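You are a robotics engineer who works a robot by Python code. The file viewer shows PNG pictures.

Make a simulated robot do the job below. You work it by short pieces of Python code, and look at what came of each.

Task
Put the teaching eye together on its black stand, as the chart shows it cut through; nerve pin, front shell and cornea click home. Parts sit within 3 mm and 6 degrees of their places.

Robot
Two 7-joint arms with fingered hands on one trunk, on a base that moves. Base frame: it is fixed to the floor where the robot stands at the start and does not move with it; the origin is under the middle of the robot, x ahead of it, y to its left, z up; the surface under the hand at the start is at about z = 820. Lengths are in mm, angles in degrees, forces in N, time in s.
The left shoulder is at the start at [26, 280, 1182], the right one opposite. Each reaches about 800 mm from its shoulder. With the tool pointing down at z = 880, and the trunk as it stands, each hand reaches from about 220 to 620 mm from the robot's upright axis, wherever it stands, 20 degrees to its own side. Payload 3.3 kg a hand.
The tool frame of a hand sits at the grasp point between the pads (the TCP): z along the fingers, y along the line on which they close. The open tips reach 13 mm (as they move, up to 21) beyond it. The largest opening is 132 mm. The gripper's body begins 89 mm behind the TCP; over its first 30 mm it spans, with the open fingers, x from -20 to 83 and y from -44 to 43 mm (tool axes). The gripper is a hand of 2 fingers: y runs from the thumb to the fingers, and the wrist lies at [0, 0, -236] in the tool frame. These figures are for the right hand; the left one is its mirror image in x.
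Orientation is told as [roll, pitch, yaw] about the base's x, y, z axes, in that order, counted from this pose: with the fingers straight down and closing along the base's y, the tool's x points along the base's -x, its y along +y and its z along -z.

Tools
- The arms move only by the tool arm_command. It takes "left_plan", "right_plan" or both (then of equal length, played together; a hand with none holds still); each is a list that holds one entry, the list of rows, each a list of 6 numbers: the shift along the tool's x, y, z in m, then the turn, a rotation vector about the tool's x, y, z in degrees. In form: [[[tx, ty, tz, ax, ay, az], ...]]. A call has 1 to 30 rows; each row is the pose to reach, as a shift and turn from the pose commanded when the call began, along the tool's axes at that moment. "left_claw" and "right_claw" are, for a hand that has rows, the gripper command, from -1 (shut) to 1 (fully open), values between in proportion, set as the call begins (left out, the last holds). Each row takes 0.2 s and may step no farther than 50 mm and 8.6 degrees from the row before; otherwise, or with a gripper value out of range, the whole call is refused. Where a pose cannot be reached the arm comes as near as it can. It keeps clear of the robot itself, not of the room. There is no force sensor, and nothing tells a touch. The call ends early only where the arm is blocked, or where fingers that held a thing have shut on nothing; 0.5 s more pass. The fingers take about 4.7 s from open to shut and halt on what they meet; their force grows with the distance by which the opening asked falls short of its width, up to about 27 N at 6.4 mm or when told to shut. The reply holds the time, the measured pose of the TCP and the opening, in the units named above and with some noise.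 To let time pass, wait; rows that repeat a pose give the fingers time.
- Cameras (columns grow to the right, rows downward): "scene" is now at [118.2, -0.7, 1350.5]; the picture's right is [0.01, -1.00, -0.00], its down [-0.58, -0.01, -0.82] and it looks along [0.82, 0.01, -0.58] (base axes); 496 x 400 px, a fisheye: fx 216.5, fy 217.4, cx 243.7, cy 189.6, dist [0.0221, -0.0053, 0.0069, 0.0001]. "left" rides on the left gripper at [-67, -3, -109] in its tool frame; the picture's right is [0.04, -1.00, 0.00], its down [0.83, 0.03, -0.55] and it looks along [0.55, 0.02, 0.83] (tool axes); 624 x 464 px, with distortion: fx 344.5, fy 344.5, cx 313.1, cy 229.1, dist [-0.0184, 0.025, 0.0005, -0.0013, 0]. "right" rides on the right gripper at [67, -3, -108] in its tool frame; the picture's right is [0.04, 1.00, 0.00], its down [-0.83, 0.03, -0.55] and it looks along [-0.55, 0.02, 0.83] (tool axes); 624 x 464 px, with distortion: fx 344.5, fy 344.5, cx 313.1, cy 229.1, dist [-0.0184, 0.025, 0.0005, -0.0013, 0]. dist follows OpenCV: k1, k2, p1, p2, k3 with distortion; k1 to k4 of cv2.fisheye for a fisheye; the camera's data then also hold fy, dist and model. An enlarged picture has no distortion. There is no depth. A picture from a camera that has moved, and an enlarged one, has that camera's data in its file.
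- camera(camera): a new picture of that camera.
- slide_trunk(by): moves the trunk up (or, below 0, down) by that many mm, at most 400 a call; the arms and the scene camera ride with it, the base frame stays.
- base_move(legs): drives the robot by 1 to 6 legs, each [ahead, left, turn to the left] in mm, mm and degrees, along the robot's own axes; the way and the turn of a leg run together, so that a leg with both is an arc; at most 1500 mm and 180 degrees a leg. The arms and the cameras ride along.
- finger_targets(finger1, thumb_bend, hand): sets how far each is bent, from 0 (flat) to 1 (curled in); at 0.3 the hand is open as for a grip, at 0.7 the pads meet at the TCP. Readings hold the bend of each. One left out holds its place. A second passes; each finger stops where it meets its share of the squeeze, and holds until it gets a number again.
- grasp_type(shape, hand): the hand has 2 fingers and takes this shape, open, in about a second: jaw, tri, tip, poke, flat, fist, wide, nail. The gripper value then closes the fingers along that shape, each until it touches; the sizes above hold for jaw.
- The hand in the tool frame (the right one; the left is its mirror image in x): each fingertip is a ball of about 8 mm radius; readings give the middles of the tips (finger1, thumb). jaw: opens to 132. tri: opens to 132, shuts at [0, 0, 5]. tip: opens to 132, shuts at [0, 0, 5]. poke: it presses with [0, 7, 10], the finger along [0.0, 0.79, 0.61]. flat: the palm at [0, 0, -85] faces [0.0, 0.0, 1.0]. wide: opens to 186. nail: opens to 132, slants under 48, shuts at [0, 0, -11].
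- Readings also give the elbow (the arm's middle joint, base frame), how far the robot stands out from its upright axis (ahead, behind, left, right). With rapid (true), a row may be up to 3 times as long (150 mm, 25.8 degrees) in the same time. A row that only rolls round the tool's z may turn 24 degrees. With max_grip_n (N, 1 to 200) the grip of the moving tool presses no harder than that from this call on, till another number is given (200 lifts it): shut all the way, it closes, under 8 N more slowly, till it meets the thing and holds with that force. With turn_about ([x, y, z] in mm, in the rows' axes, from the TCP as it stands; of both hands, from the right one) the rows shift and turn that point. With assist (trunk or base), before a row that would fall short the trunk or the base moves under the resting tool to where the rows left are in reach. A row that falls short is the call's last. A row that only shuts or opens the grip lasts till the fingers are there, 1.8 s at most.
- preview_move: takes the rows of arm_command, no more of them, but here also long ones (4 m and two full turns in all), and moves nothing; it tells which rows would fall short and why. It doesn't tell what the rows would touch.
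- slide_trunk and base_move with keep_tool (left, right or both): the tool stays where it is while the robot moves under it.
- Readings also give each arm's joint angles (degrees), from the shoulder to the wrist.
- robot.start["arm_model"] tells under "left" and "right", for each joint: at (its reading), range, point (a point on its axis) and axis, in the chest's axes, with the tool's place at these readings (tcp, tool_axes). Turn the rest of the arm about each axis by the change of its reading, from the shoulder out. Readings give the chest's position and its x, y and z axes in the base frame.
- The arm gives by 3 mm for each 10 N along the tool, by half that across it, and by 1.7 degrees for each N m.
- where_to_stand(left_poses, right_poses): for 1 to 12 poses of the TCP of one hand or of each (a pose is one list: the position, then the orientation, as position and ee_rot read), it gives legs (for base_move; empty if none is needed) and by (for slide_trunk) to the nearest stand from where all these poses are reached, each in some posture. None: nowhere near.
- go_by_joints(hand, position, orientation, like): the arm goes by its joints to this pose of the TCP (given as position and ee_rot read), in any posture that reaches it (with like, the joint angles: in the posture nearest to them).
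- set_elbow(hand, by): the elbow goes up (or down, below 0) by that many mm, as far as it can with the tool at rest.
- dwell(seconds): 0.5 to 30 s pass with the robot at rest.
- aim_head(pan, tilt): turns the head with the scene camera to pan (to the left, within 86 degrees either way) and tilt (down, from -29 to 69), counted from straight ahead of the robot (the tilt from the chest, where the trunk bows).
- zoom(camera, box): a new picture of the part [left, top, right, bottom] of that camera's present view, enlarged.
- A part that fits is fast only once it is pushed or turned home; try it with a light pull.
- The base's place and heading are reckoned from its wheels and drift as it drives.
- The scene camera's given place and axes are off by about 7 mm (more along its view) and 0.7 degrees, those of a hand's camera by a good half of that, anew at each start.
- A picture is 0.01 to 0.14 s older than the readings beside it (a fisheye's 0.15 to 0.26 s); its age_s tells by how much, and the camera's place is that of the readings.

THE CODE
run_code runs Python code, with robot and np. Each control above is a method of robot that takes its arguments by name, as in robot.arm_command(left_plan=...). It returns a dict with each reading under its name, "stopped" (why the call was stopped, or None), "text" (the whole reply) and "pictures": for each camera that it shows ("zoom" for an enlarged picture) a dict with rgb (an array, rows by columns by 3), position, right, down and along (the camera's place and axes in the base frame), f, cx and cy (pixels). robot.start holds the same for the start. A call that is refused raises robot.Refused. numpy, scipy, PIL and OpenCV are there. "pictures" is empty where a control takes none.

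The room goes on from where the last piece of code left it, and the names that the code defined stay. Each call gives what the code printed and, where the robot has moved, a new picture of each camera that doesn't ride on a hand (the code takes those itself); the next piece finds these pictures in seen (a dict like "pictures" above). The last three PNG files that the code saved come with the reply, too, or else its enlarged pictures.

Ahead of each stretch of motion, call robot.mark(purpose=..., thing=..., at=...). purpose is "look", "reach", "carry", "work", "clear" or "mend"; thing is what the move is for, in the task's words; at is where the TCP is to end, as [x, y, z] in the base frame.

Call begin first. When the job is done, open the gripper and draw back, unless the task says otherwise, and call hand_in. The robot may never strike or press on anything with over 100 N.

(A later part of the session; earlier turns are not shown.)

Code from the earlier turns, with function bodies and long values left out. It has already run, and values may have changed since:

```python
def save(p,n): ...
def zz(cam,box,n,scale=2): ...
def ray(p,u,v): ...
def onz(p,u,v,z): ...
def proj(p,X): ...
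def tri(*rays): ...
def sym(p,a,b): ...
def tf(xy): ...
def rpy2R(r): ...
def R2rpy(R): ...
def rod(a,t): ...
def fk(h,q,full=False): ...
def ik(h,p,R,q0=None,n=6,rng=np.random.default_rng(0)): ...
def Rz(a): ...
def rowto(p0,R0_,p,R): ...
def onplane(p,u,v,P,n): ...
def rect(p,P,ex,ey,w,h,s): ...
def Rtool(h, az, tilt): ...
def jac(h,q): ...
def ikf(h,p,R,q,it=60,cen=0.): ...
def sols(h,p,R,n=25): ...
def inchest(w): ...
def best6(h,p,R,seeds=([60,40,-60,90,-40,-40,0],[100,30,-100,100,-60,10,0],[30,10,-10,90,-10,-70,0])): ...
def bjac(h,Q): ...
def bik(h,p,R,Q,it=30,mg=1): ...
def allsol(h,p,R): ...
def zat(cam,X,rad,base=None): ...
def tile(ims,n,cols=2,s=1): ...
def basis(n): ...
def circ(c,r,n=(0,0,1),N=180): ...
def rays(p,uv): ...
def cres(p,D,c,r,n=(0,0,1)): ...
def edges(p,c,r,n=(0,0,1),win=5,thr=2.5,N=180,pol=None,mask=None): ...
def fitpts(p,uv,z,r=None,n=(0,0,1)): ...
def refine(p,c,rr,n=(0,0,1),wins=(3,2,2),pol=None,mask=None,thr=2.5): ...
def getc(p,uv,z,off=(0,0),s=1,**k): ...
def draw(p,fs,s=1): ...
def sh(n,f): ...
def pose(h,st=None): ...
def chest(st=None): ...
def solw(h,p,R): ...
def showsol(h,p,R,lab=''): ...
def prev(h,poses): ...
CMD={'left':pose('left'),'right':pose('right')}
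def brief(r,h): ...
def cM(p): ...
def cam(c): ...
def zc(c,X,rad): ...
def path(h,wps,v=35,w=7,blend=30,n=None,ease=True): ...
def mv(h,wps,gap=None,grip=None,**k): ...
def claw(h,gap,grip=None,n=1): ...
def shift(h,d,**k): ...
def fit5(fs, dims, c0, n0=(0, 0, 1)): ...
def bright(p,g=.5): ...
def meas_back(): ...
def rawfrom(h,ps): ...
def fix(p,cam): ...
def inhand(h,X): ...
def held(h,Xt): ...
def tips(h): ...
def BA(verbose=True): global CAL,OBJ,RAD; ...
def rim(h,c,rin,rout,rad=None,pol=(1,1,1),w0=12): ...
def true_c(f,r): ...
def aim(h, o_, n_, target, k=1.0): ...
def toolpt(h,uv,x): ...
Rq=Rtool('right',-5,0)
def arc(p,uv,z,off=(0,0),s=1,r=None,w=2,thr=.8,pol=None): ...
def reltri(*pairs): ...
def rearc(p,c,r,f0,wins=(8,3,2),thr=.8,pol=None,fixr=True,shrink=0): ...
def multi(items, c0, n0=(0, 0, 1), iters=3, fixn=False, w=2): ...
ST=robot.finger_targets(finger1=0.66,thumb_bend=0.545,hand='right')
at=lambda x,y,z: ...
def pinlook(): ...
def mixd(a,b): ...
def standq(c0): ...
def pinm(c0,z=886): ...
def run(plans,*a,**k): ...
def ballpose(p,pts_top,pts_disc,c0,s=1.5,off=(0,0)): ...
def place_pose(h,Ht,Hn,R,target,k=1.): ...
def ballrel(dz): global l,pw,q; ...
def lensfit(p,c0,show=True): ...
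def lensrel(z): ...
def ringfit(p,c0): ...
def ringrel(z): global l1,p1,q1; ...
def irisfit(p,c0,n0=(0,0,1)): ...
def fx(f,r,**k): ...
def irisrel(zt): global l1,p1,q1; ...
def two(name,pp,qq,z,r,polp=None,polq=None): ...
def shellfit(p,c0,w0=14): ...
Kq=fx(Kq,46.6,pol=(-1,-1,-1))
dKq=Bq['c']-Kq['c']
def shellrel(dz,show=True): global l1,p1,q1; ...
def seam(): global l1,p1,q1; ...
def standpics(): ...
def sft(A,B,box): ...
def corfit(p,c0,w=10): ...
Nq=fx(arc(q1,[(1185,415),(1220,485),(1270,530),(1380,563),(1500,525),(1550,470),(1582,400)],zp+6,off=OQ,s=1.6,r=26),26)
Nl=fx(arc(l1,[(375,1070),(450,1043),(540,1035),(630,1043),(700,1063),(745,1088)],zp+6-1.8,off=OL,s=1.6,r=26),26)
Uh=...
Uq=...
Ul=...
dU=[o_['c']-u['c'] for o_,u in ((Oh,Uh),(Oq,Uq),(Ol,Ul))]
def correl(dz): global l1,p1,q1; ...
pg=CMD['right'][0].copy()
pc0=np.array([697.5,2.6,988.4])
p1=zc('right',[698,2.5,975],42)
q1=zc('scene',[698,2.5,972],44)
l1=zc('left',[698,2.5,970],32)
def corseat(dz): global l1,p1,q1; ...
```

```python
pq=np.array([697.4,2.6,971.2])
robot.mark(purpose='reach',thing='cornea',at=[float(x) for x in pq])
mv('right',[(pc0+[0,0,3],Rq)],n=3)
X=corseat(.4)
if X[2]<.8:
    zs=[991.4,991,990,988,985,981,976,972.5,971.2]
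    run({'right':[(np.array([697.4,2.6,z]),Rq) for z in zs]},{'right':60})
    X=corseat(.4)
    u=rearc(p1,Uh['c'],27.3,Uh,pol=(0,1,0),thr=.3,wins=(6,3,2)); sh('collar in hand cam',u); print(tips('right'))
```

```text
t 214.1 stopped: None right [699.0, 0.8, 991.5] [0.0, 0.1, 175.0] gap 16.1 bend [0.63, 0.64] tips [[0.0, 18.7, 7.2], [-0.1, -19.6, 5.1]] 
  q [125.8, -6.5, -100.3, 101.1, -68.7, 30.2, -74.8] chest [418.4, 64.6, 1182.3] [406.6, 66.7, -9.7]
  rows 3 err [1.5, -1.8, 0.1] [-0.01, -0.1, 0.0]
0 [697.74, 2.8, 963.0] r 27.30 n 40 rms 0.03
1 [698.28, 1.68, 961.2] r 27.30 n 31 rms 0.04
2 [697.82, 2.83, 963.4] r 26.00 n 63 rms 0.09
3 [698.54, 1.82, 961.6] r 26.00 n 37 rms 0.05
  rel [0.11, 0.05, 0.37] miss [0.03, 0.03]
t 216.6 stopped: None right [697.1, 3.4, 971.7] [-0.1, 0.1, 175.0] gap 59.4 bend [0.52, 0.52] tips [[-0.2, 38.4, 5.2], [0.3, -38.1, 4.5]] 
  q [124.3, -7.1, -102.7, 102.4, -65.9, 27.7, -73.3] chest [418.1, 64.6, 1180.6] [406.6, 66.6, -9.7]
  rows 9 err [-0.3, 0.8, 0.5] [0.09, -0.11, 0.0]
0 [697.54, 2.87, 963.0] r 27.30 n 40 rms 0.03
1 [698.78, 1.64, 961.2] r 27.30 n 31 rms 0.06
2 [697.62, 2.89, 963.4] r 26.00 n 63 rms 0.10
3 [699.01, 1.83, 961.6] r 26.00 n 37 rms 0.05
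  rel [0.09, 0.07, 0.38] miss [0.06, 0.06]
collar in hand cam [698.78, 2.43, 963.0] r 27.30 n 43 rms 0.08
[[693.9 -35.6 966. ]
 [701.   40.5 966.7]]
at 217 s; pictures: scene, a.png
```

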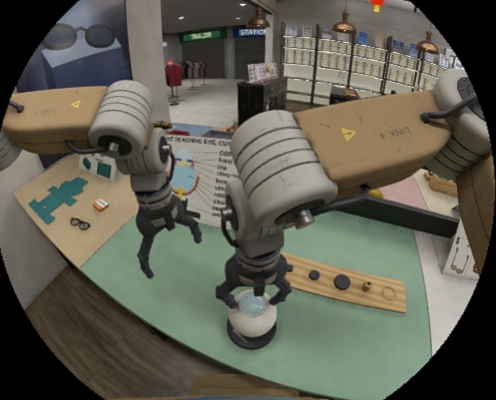

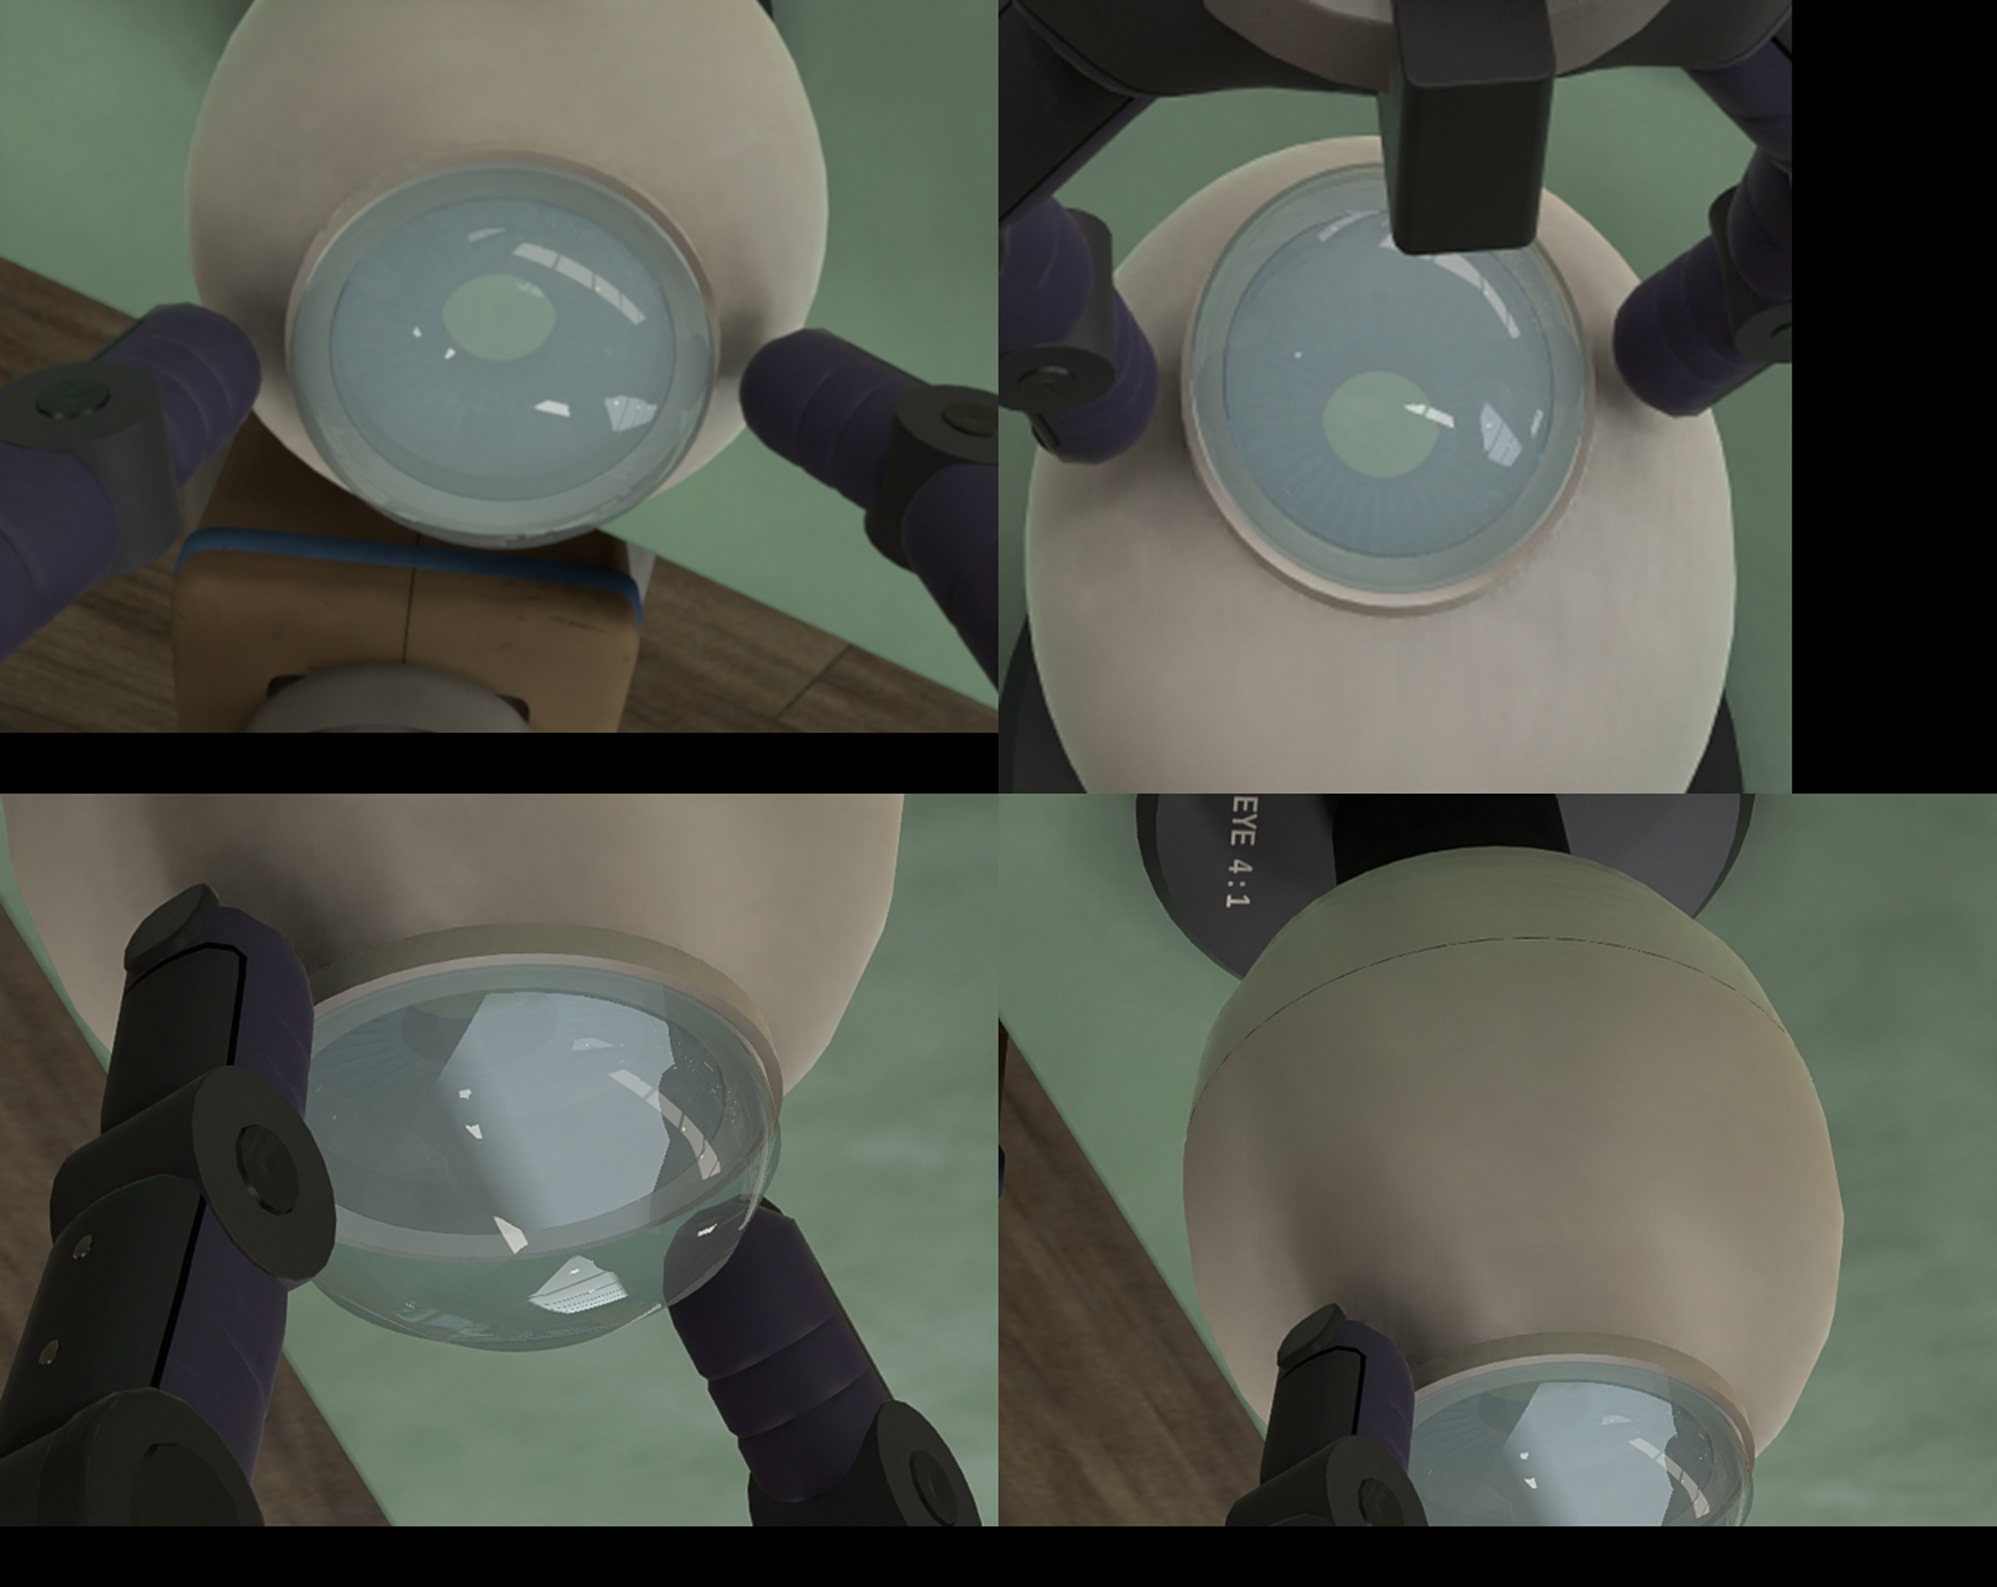

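```python
robot.mark(purpose='work',thing='cornea',at=[float(x) for x in pq+[0,0,2.5]])
claw('right',0,grip=4,n=1)
la=zc('left',[698,2.5,880],70); lb_=zc('left',[698,2.5,963],32)
shift('right',[0,0,2.5],n=2)
lc=zc('left',[698,2.5,880],70)
X=corseat(.6)
tile([la,lc,lb_,l1],'b.png',s=1.4)
```

```text
t 217.9 stopped: None right [697.1, 3.4, 971.9] [-0.1, 0.1, 175.0] gap 48.3 bend [0.55, 0.55] tips [[0.7, 32.0, 4.7], [-0.5, -33.1, 4.9]] 
  q [124.3, -7.1, -102.7, 102.4, -65.9, 27.7, -73.3] chest [418.1, 64.6, 1180.7] [406.6, 66.6, -9.7]
  rows 1 err [-0.3, 0.8, 0.7] [0.09, -0.11, 0.0]
t 218.5 stopped: None right [697.8, 2.5, 972.4] [-0.1, -0.1, 175.0] gap 47.9 bend [0.55, 0.55] tips [[0.7, 32.0, 4.7], [-0.5, -33.1, 4.9]] 
  q [124.4, -7.1, -102.7, 102.3, -66.0, 27.9, -73.4] chest [418.2, 64.6, 1180.6] [406.6, 66.6, -9.7]
  rows 2 err [0.4, -0.1, -1.3] [0.11, 0.09, -0.0]
0 [697.82, 2.85, 963.0] r 27.30 n 39 rms 0.03
1 [698.63, 1.21, 961.2] r 27.30 n 30 rms 0.05
2 [697.81, 2.88, 963.6] r 26.00 n 63 rms 0.12
3 [699.06, 1.6, 961.8] r 26.00 n 37 rms 0.05
  rel [0.09, 0.04, 0.4] miss [0.05, 0.05]
at 219 s; pictures: scene, a.png, b.png
```

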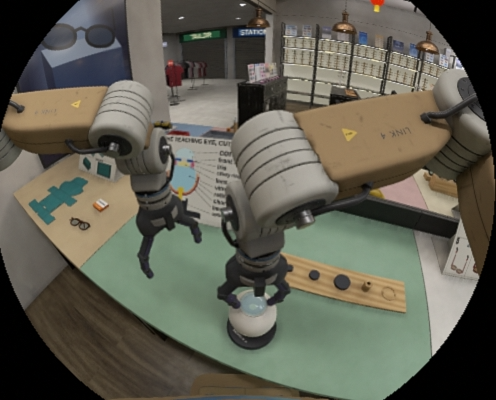

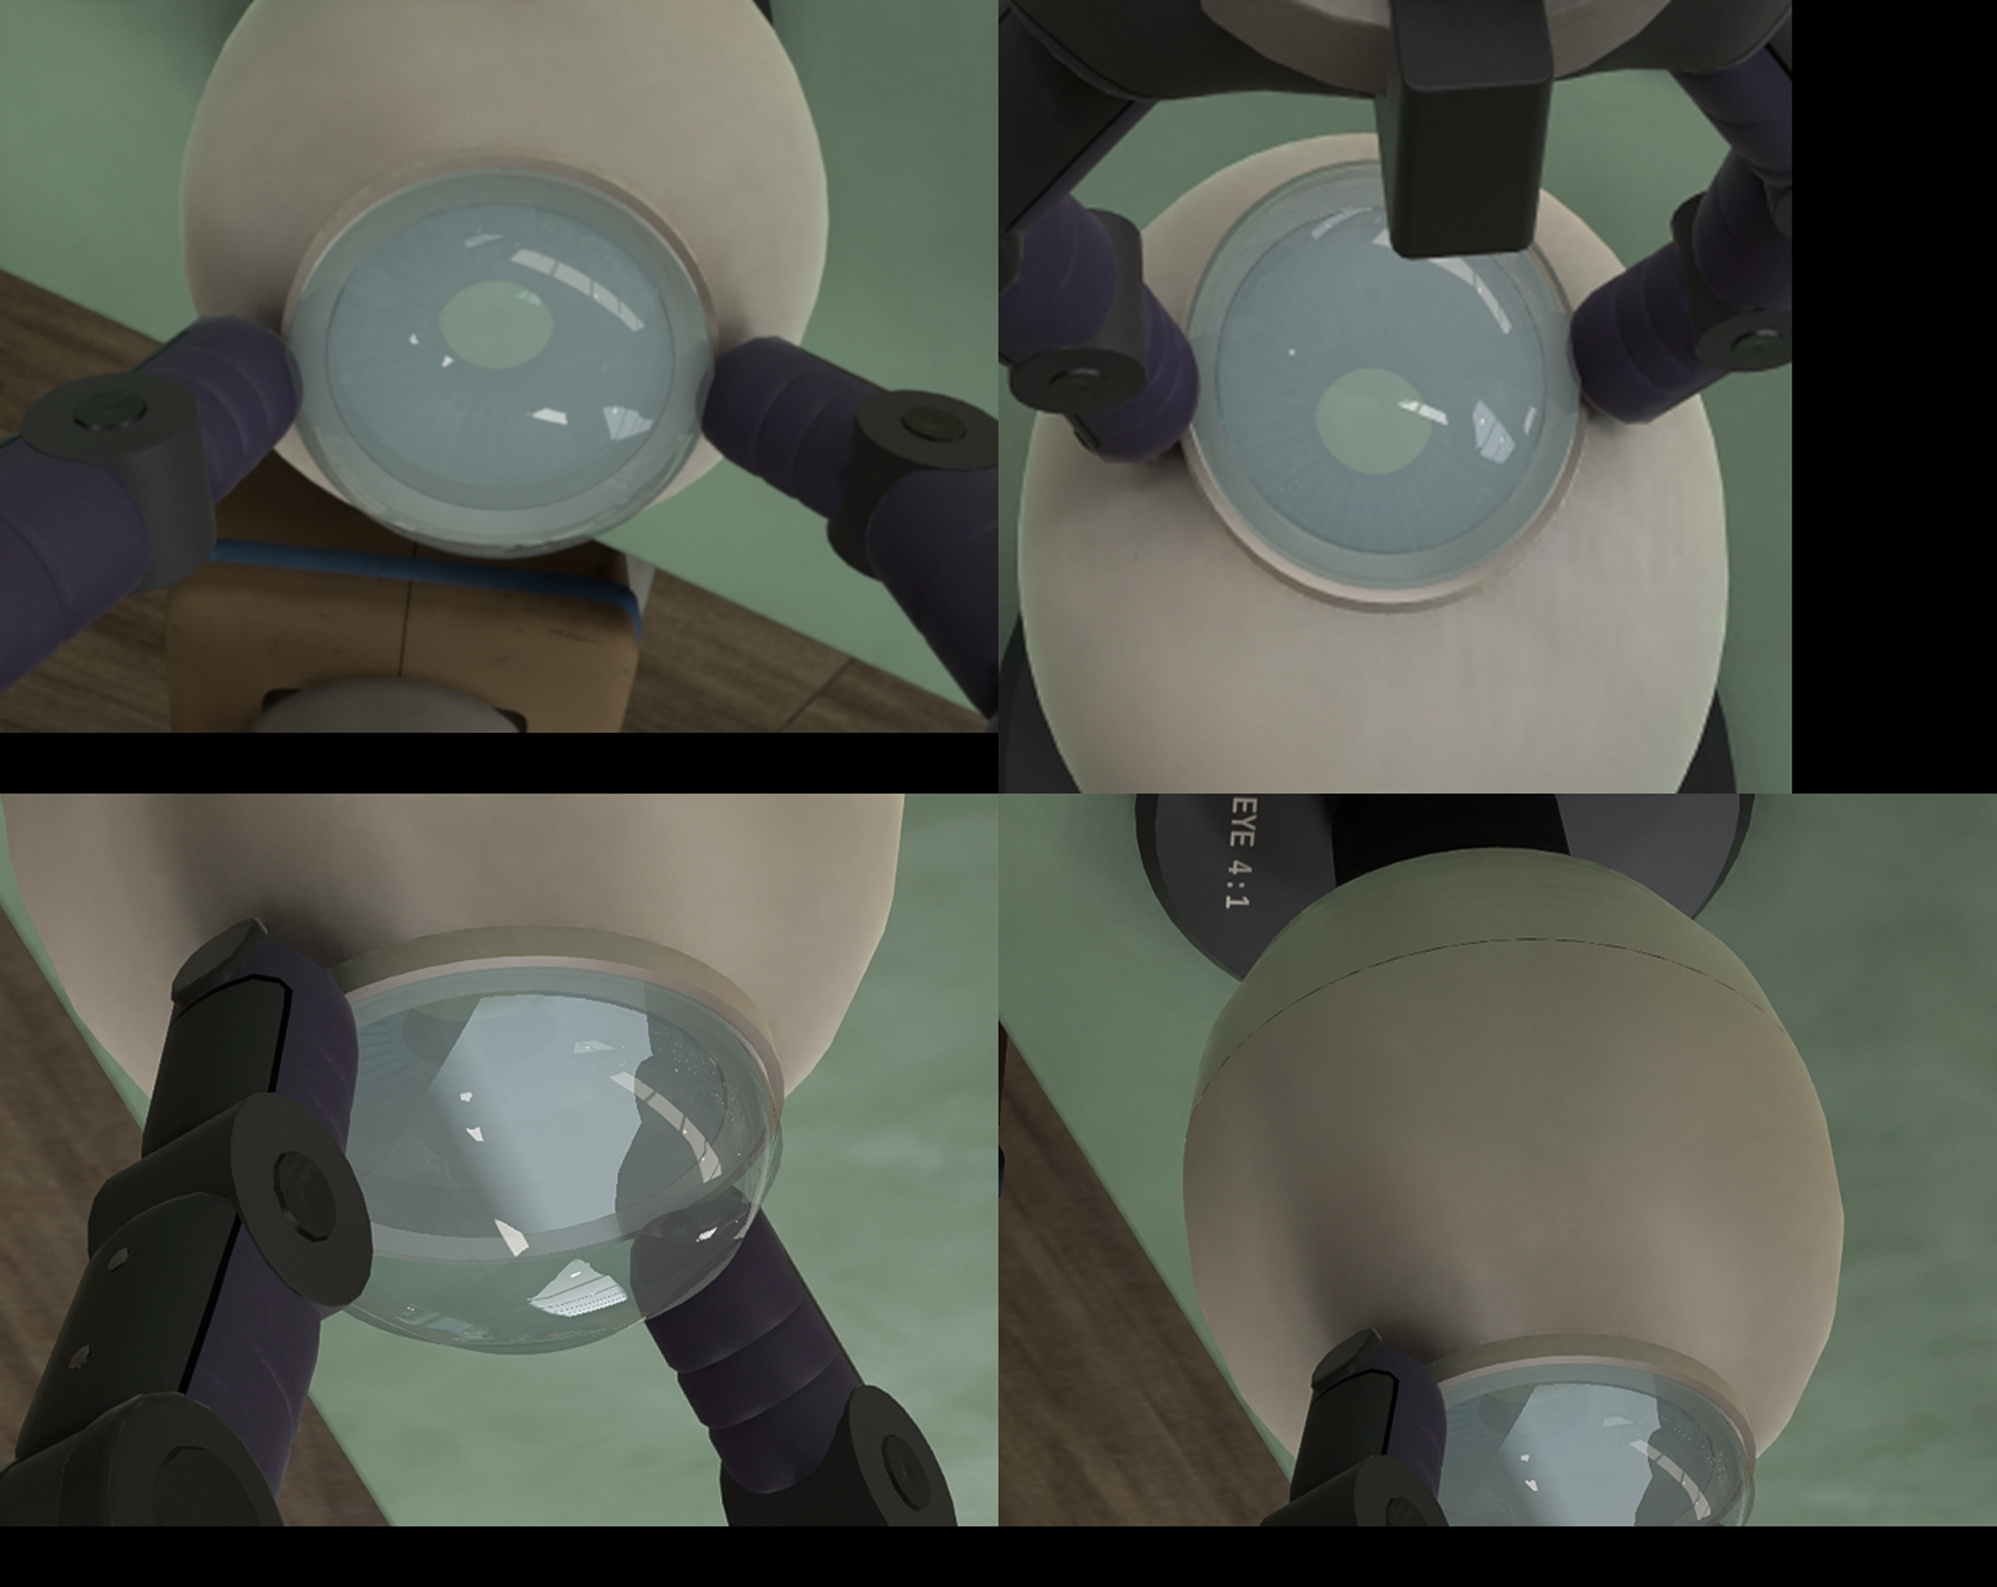

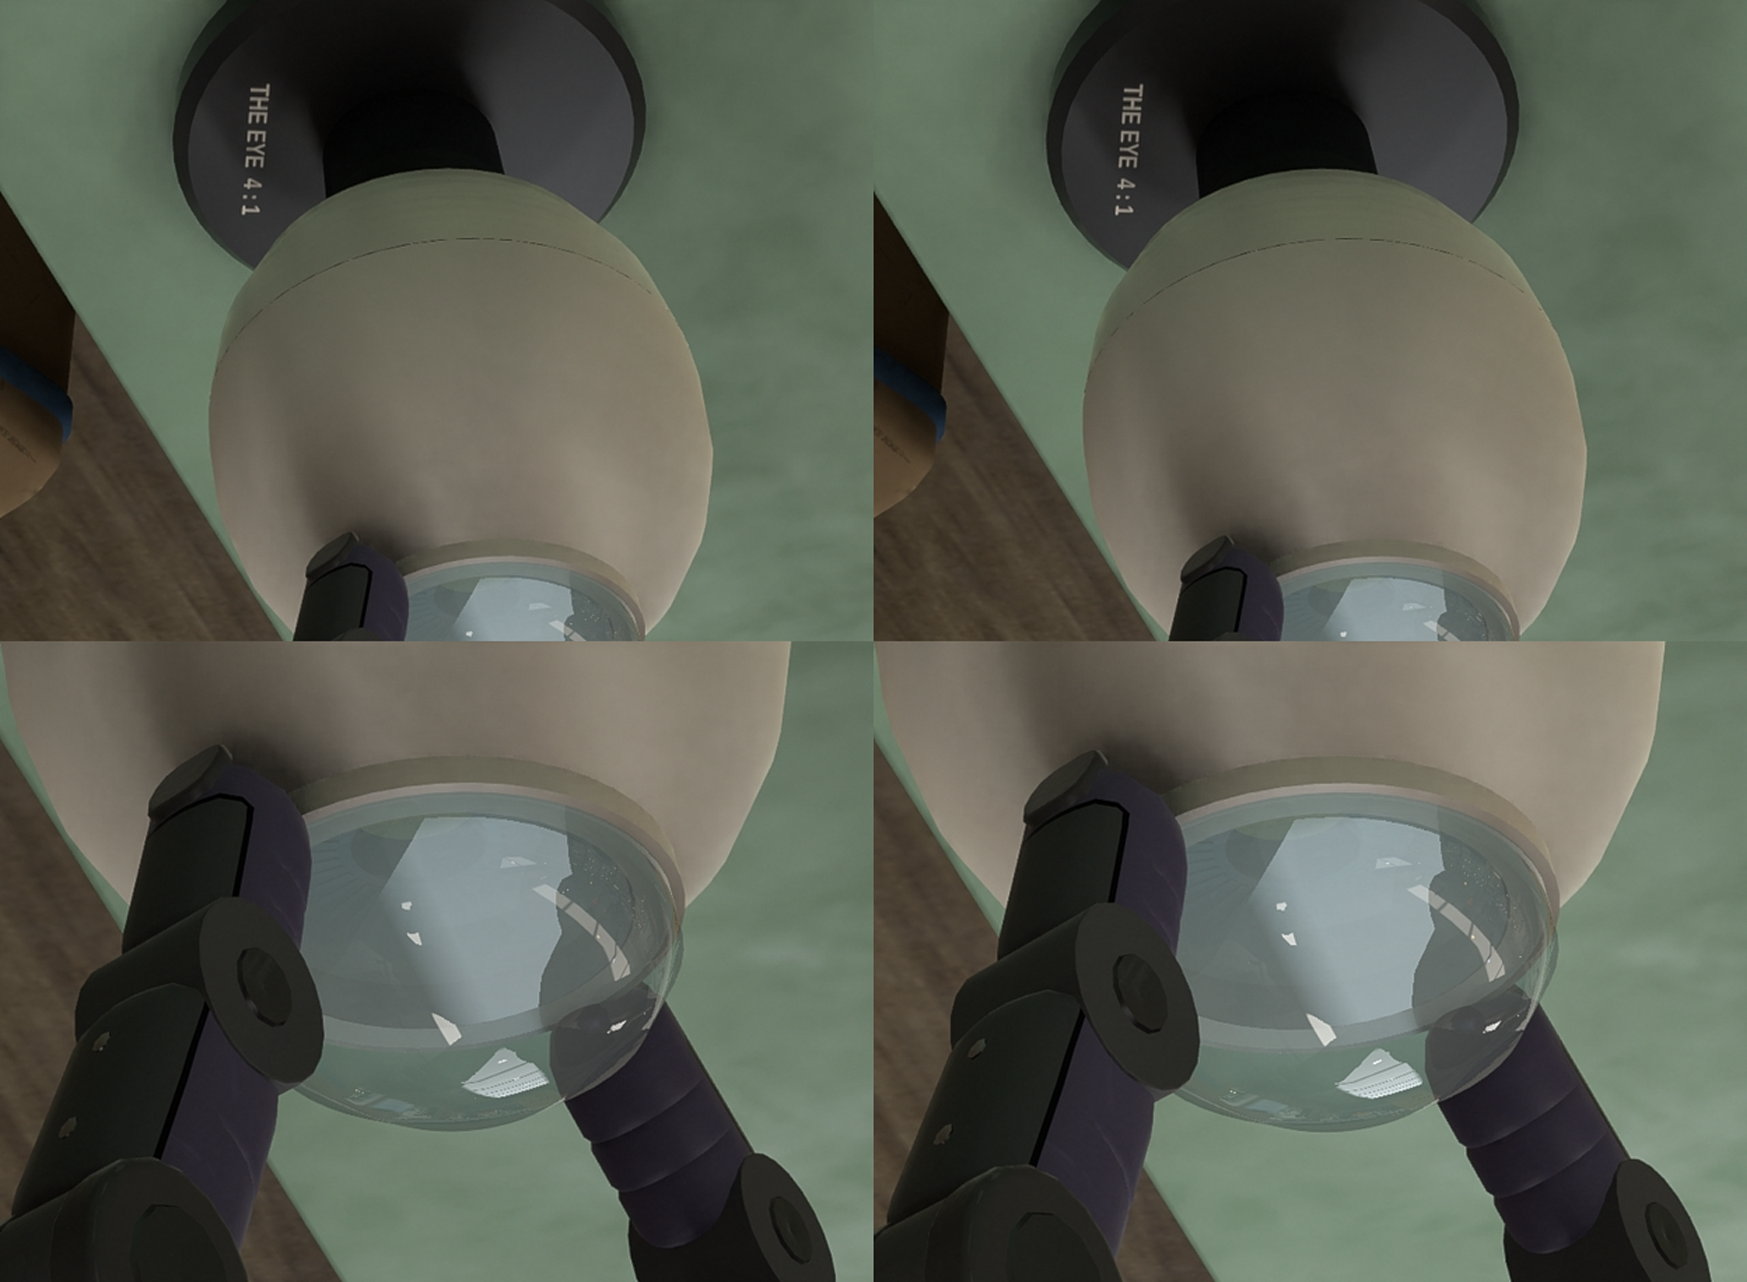

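```python
robot.mark(purpose='clear',thing='cornea',at=[790.,-150.,1030.])
lA=zc('left',[698,2.5,985],60); zA=ST['right_position'][2]
uA=rearc(zc('right',[698,2.5,965],46),Uh['c']+[-1,0,0],27.3,Uh,pol=(0,1,0),thr=.3,wins=(7,3,2))
claw('right',64,grip=200)
uB=rearc(zc('right',[698,2.5,965],46),Uh['c'],27.3,Uh,pol=(0,1,0),thr=.3,wins=(7,3,2)); sh('held',uA); sh('free',uB)
print('hand rose by',ST['right_position'][2]-zA)
X=corseat(.5)
```

```text
t 219.6 stopped: None right [697.3, 2.1, 973.6] [-0.1, 0.0, 174.9] gap 64.8 bend [0.5, 0.5] tips [[0.3, 39.6, 6.5], [-0.2, -40.7, 4.7]] 
  q [124.5, -7.0, -102.6, 102.3, -66.0, 28.0, -73.4] chest [418.2, 64.6, 1180.7] [406.6, 66.6, -9.7]
  rows 1 err [-0.1, -0.5, -0.1] [0.1, -0.01, -0.1]
held [697.29, 1.11, 963.0] r 27.30 n 23 rms 0.17
free [698.26, 2.9, 963.0] r 27.30 n 46 rms 0.10
hand rose by 1.2000000000000455
0 [697.58, 2.96, 963.0] r 27.30 n 39 rms 0.02
1 [698.39, 1.57, 961.2] r 27.30 n 31 rms 0.05
2 [697.63, 3.02, 963.5] r 26.00 n 63 rms 0.10
3 [698.78, 1.84, 961.7] r 26.00 n 37 rms 0.05
  rel [0.13, 0.06, 0.38] miss [0.03, 0.03]
at 220 s; pictures: scene, a.png
```

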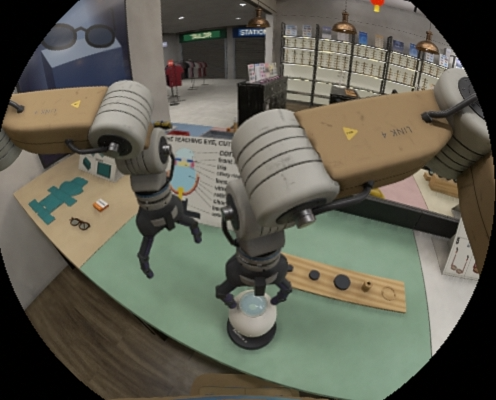

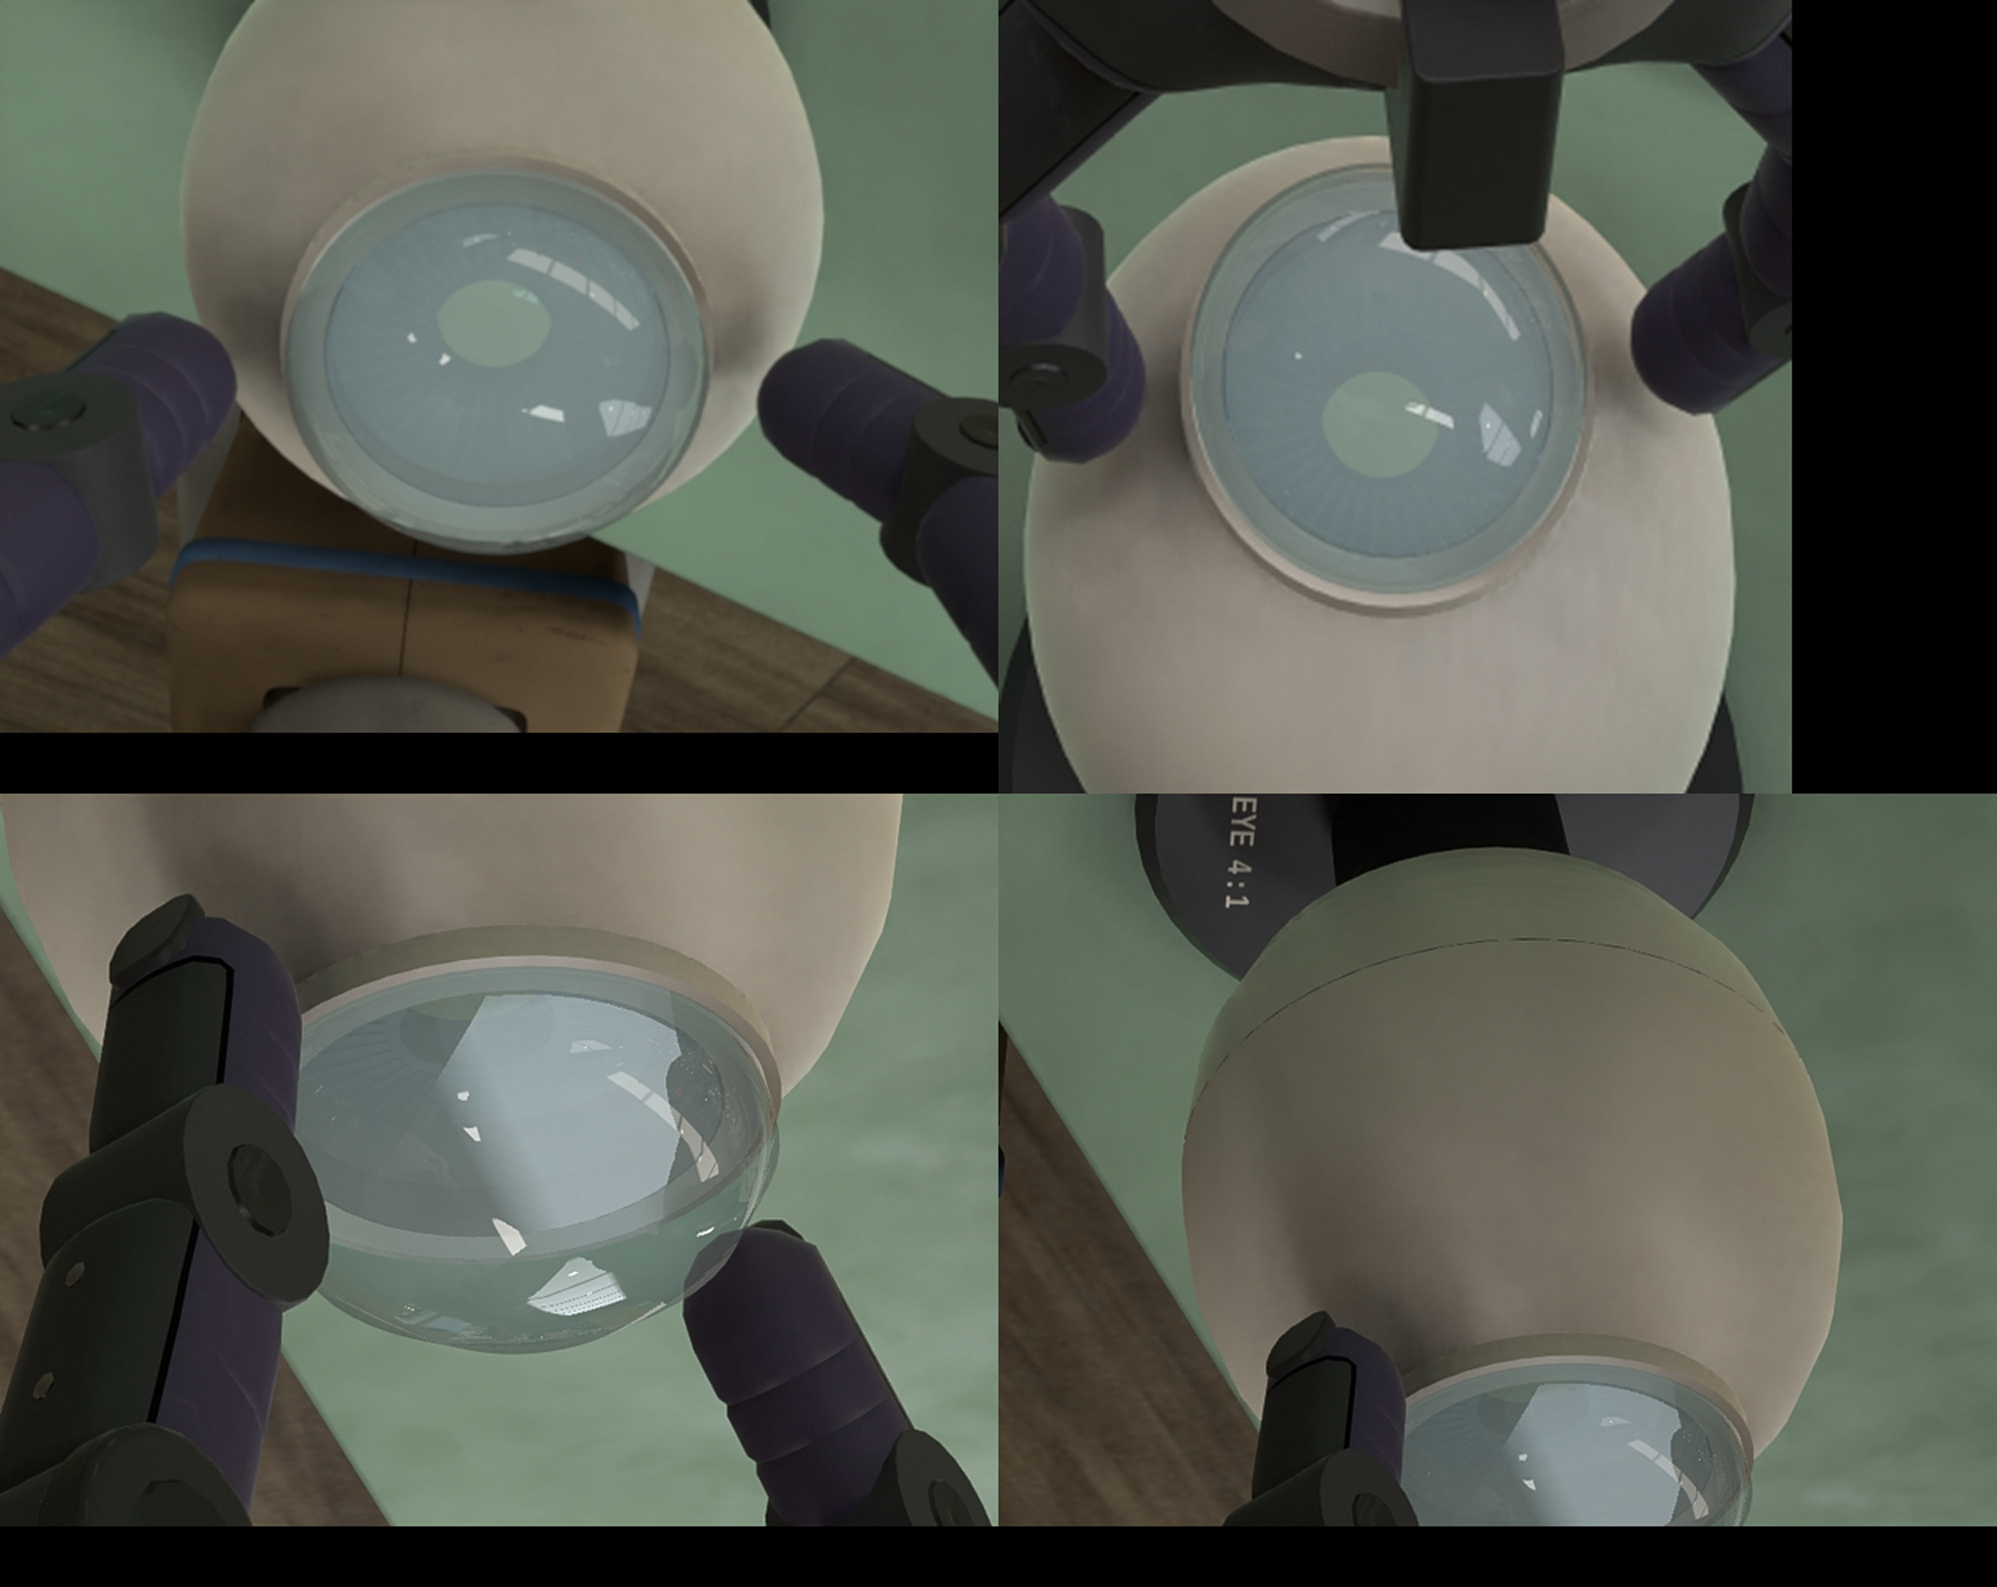

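```python
robot.mark(purpose='clear',thing='cornea',at=[795.,-165.,1020.])
p0=CMD['right'][0]
mv('right',[([p0[0],p0[1],1020],Rq),([795,-165,1020],Rq)],gap=120,blend=22)
qf=zc('scene',[698,2.5,905],85); lf=zc('left',[698,2.5,900],85); tile([lf,qf],'a.png',s=1.6)
X=corseat(.4) if False else None
q1=zc('scene',[698,2.5,940],66)
u=rearc(q1,Uq['c'],27.3,Uq,pol=(-1,-1,-1),thr=.5,wins=(3,2,2)); sh('collar',u)
pu=refine(q1,[697.8,3.3,953.5],7.9,wins=(3,2),pol=(-1,-1,1),thr=.5,mask=lambda E:E[:,1]>proj(q1,[697.8,3.3,953.5])[0][1]); sh('pupil',pu)
kq=rearc(q1,Kq['c'],46.6,Kq,pol=(-1,-1,-1),wins=(5,2,2)); print('back shell',kq['c']+dKq)
print('stand',standq([698.2,2.3]))
tile([cam('scene')],'b.png',s=2.4)
```

```text
149.6, 359.5],
       [152.7, 363.5],
       [156. , 367.4],
       [159.4, 371.1],
       [163. , 374.6],
       [166.6, 378.1],
       [170.4, 381.3],
       [174.3, 384.5],
       [178.2, 387.4],
       [182.3, 390.2],
       [186.5, 392.8],
       [190.6, 395.5],
       [195. , 397.5],
       [199.4, 399.5],
       [203.9, 401.4],
       [208.3, 403.3],
       [213.1, 404.3],
       [217.6, 405.8],
       [222.3, 406.9],
       [226.9, 408. ],
       [231.7, 408.1],
       [236.3, 409. ],
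       [241.1, 409. ],
       [245.8, 409. ],
       [250.5, 408.8],
       [255.1, 408.1],
       [259.9, 408. ],
       [264.4, 406.9],
       [269. , 405.8],
       [273.6, 404.6],
       [278.1, 403.4],
       [282.5, 401.5],
       [286.7, 399.4],
       [291.1, 397.6],
       [295.3, 395.3],
       [299.4, 392.9],
       [303.5, 390.3],
       [307.4, 387.5],
       [311.2, 384.6],
       [314.7, 381.3],
       [318.5, 378.2],
       [321.9, 374.8],
       [325.1, 371. ],
       [328.5, 367.5],
       [331.5, 363.6],
       [334.7, 359.8],
       [337.3, 355.6]]), 'rms': np.float64(0.05763741792382866), 'p': {'position': array([ 521.3,   49.4, 1359.1]), 'right': array([-0.2, -1. ,  0. ]), 'down': array([-0.6,  0.1, -0.8]), 'along': array([ 0.8, -0.1, -0.6]), 'f': 982.8, 'cx': 199.4, 'cy': -448.7, 'age_s': 0.157, 'rgb': array([[[104, 126, 103],
        [103, 124, 103],
        [102, 123, 103],
        ...,
        [166, 140,  99],
        [163, 138,  96],
        [165, 140,  97]],

       [[103, 123, 102],
        [104, 125, 104],
        [104, 125, 104],
        ...,
        [166, 139,  98],
        [167, 141,  99],
        [166, 140,  98]],

       [[105, 124, 104],
        [105, 125, 104],
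        [104, 125, 104],
        ...,
        [168, 141, 100],
        [168, 142, 100],
        [169, 143, 100]],

       ...,

       [[ 54,  61,  47],
        [ 56,  64,  49],
        [ 60,  69,  54],
        ...,
        [119, 142, 118],
        [119, 142, 119],
        [118, 141, 118]],

       [[ 52,  59,  44],
        [ 54,  61,  46],
        [ 55,  63,  48],
        ...,
        [116, 139, 116],
        [118, 142, 118],
        [118, 141, 118]],

       [[ 53,  59,  44],
        [ 55,  61,  47],
        [ 54,  61,  46],
        ...,
        [118, 141, 118],
        [118, 141, 117],
        [117, 140, 117]]], shape=(496, 496, 3), dtype=uint8), 'cam': 'scene', 'rep': array([ 525.7,   46.6, 1349.7]), 'raw': {'position': array([ 525.7,   46.6, 1349.7]), 'right': array([-0.2, -1. ,  0. ]), 'down': array([-0.6,  0.1, -0.8]), 'along': array([ 0.8, -0.1, -0.6])}, 'g': array([[[103.6, 124.7, 103. ],
        [103.4, 124.4, 103.3],
        [103.2, 124.4, 103.7],
        ...,
        [165.5, 139.7,  98.4],
        [165.3, 139.7,  97.7],
        [165.3, 139.9,  97.5]],

       [[103.8, 124.4, 103.2],
        [103.8, 124.5, 103.5],
        [103.6, 124.7, 104. ],
        ...,
        [166.4, 140.2,  98.8],
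        [166.4, 140.4,  98.5],
        [166.5, 140.7,  98.4]],

       [[104. , 124.3, 103.5],
        [104.1, 124.7, 103.9],
        [104.1, 125.1, 104.5],
        ...,
        [167.6, 140.9,  99.4],
        [167.7, 141.4,  99.4],
        [167.8, 141.7,  99.3]],

       ...,

       [[ 56. ,  63.9,  49.3],
        [ 57.9,  66.4,  51.6],
        [ 60.9,  70.2,  55.2],
        ...,
        [118.2, 140.6, 118. ],
        [118.2, 141. , 118.1],
        [118.2, 141.1, 118.2]],

       [[ 54. ,  60.9,  46.2],
        [ 55.2,  62.6,  47.8],
        [ 57.3,  65.2,  50.4],
        ...,
        [117.7, 140.5, 117.6],
        [117.9, 140.9, 117.7],
        [117.9, 141. , 117.8]],

       [[ 53.5,  60. ,  45.2],
        [ 54.3,  61. ,  46.3],
        [ 55.5,  62.6,  48. ],
        ...,
        [117.6, 140.5, 117.5],
        [117.7, 140.7, 117.4],
        [117.6, 140.7, 117.4]]], shape=(496, 496, 3))}, 'n': (0, 0, 1)}, {'c': array([697.7,   3. , 912.2]), 'r': np.float64(49.99838057521208), 'E': array([[121.1, 185.8],
       [121.1, 190.5],
       [122. , 195.2],
       [122.1, 199.9],
       [123.1, 204.6],
       [123.2, 209.4],
       [124. , 214.1],
       [125.2, 218.8],
       [126.3, 223.5],
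       [127.8, 228.1],
       [128.9, 232.8],
       [130.7, 237.3],
       [132.4, 241.8],
       [134.3, 246.3],
       [136.3, 250.8],
       [138.4, 255.1],
       [140.7, 259.4],
       [143.4, 263.5],
       [145.8, 267.8],
       [148.1, 272.1],
       [150.8, 276.2],
       [153.6, 280.3],
       [204.4, 316. ],
       [208.8, 317.7],
       [213.2, 319.3],
       [222.2, 321.8],
       [226.6, 323.8],
       [231.2, 324.8],
       [240.5, 325.1],
       [245.2, 325.8],
       [249.8, 326. ],
       [254.5, 326.1],
       [259.1, 325.2],
       [325.5, 294.3],
       [328.3, 290.4],
       [331.5, 286.9],
       [334.3, 283.2],
       [337.2, 279.5],
       [340.1, 275.8],
       [342.5, 271.7],
       [345. , 267.7],
       [347.5, 263.7],
       [349.7, 259.5],
       [351.7, 255.2],
       [353.6, 250.8],
       [355.6, 246.5],
       [357.1, 242. ],
       [358.3, 237.4],
       [359.8, 232.9],
       [360.9, 228.3],
       [361.8, 223.6],
       [362.8, 219. ],
       [364. , 214.3],
       [364.2, 209.6],
       [365. , 204.8],
       [364.9, 200.1]]), 'rms': np.float64(0.14209072378233167), 'p': {'position': array([ 521.3,   49.4, 1359.1]), 'right': array([-0.2, -1. ,  0. ]), 'down': array([-0.6,  0.1, -0.8]), 'along': array([ 0.8, -0.1, -0.6]), 'f': 982.8, 'cx': 199.4, 'cy': -448.7, 'age_s': 0.157, 'rgb': array([[[104, 126, 103],
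        [103, 124, 103],
        [102, 123, 103],
        ...,
        [166, 140,  99],
        [163, 138,  96],
        [165, 140,  97]],

       [[103, 123, 102],
        [104, 125, 104],
        [104, 125, 104],
        ...,
        [166, 139,  98],
        [167, 141,  99],
        [166, 140,  98]],

       [[105, 124, 104],
        [105, 125, 104],
        [104, 125, 104],
        ...,
        [168, 141, 100],
        [168, 142, 100],
        [169, 143, 100]],

       ...,

       [[ 54,  61,  47],
        [ 56,  64,  49],
        [ 60,  69,  54],
        ...,
        [119, 142, 118],
        [119, 142, 119],
        [118, 141, 118]],

       [[ 52,  59,  44],
        [ 54,  61,  46],
        [ 55,  63,  48],
        ...,
        [116, 139, 116],
        [118, 142, 118],
        [118, 141, 118]],

       [[ 53,  59,  44],
        [ 55,  61,  47],
        [ 54,  61,  46],
        ...,
        [118, 141, 118],
        [118, 141, 117],
        [117, 140, 117]]], shape=(496, 496, 3), dtype=uint8), 'cam': 'scene', 'rep': array([ 525.7,   46.6, 1349.7]), 'raw': {'position': array([ 525.7,   46.6, 1349.7]), 'right': array([-0.2, -1. ,  0. ]), 'down': array([-0.6,  0.1, -0.8]), 'along': array([ 0.8, -0.1, -0.6])}, 'g': array([[[103.6, 124.7, 103. ],
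        [103.4, 124.4, 103.3],
        [103.2, 124.4, 103.7],
        ...,
        [165.5, 139.7,  98.4],
        [165.3, 139.7,  97.7],
        [165.3, 139.9,  97.5]],

       [[103.8, 124.4, 103.2],
        [103.8, 124.5, 103.5],
        [103.6, 124.7, 104. ],
        ...,
        [166.4, 140.2,  98.8],
        [166.4, 140.4,  98.5],
        [166.5, 140.7,  98.4]],

       [[104. , 124.3, 103.5],
        [104.1, 124.7, 103.9],
        [104.1, 125.1, 104.5],
        ...,
        [167.6, 140.9,  99.4],
        [167.7, 141.4,  99.4],
        [167.8, 141.7,  99.3]],

       ...,

       [[ 56. ,  63.9,  49.3],
        [ 57.9,  66.4,  51.6],
        [ 60.9,  70.2,  55.2],
        ...,
        [118.2, 140.6, 118. ],
        [118.2, 141. , 118.1],
        [118.2, 141.1, 118.2]],

       [[ 54. ,  60.9,  46.2],
        [ 55.2,  62.6,  47.8],
        [ 57.3,  65.2,  50.4],
        ...,
        [117.7, 140.5, 117.6],
        [117.9, 140.9, 117.7],
        [117.9, 141. , 117.8]],

       [[ 53.5,  60. ,  45.2],
        [ 54.3,  61. ,  46.3],
        [ 55.5,  62.6,  48. ],
        ...,
        [117.6, 140.5, 117.5],
        [117.7, 140.7, 117.4],
        [117.6, 140.7, 117.4]]], shape=(496, 496, 3))}, 'n': (0, 0, 1)})
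at 222 s; pictures: scene, a.png, b.png
```

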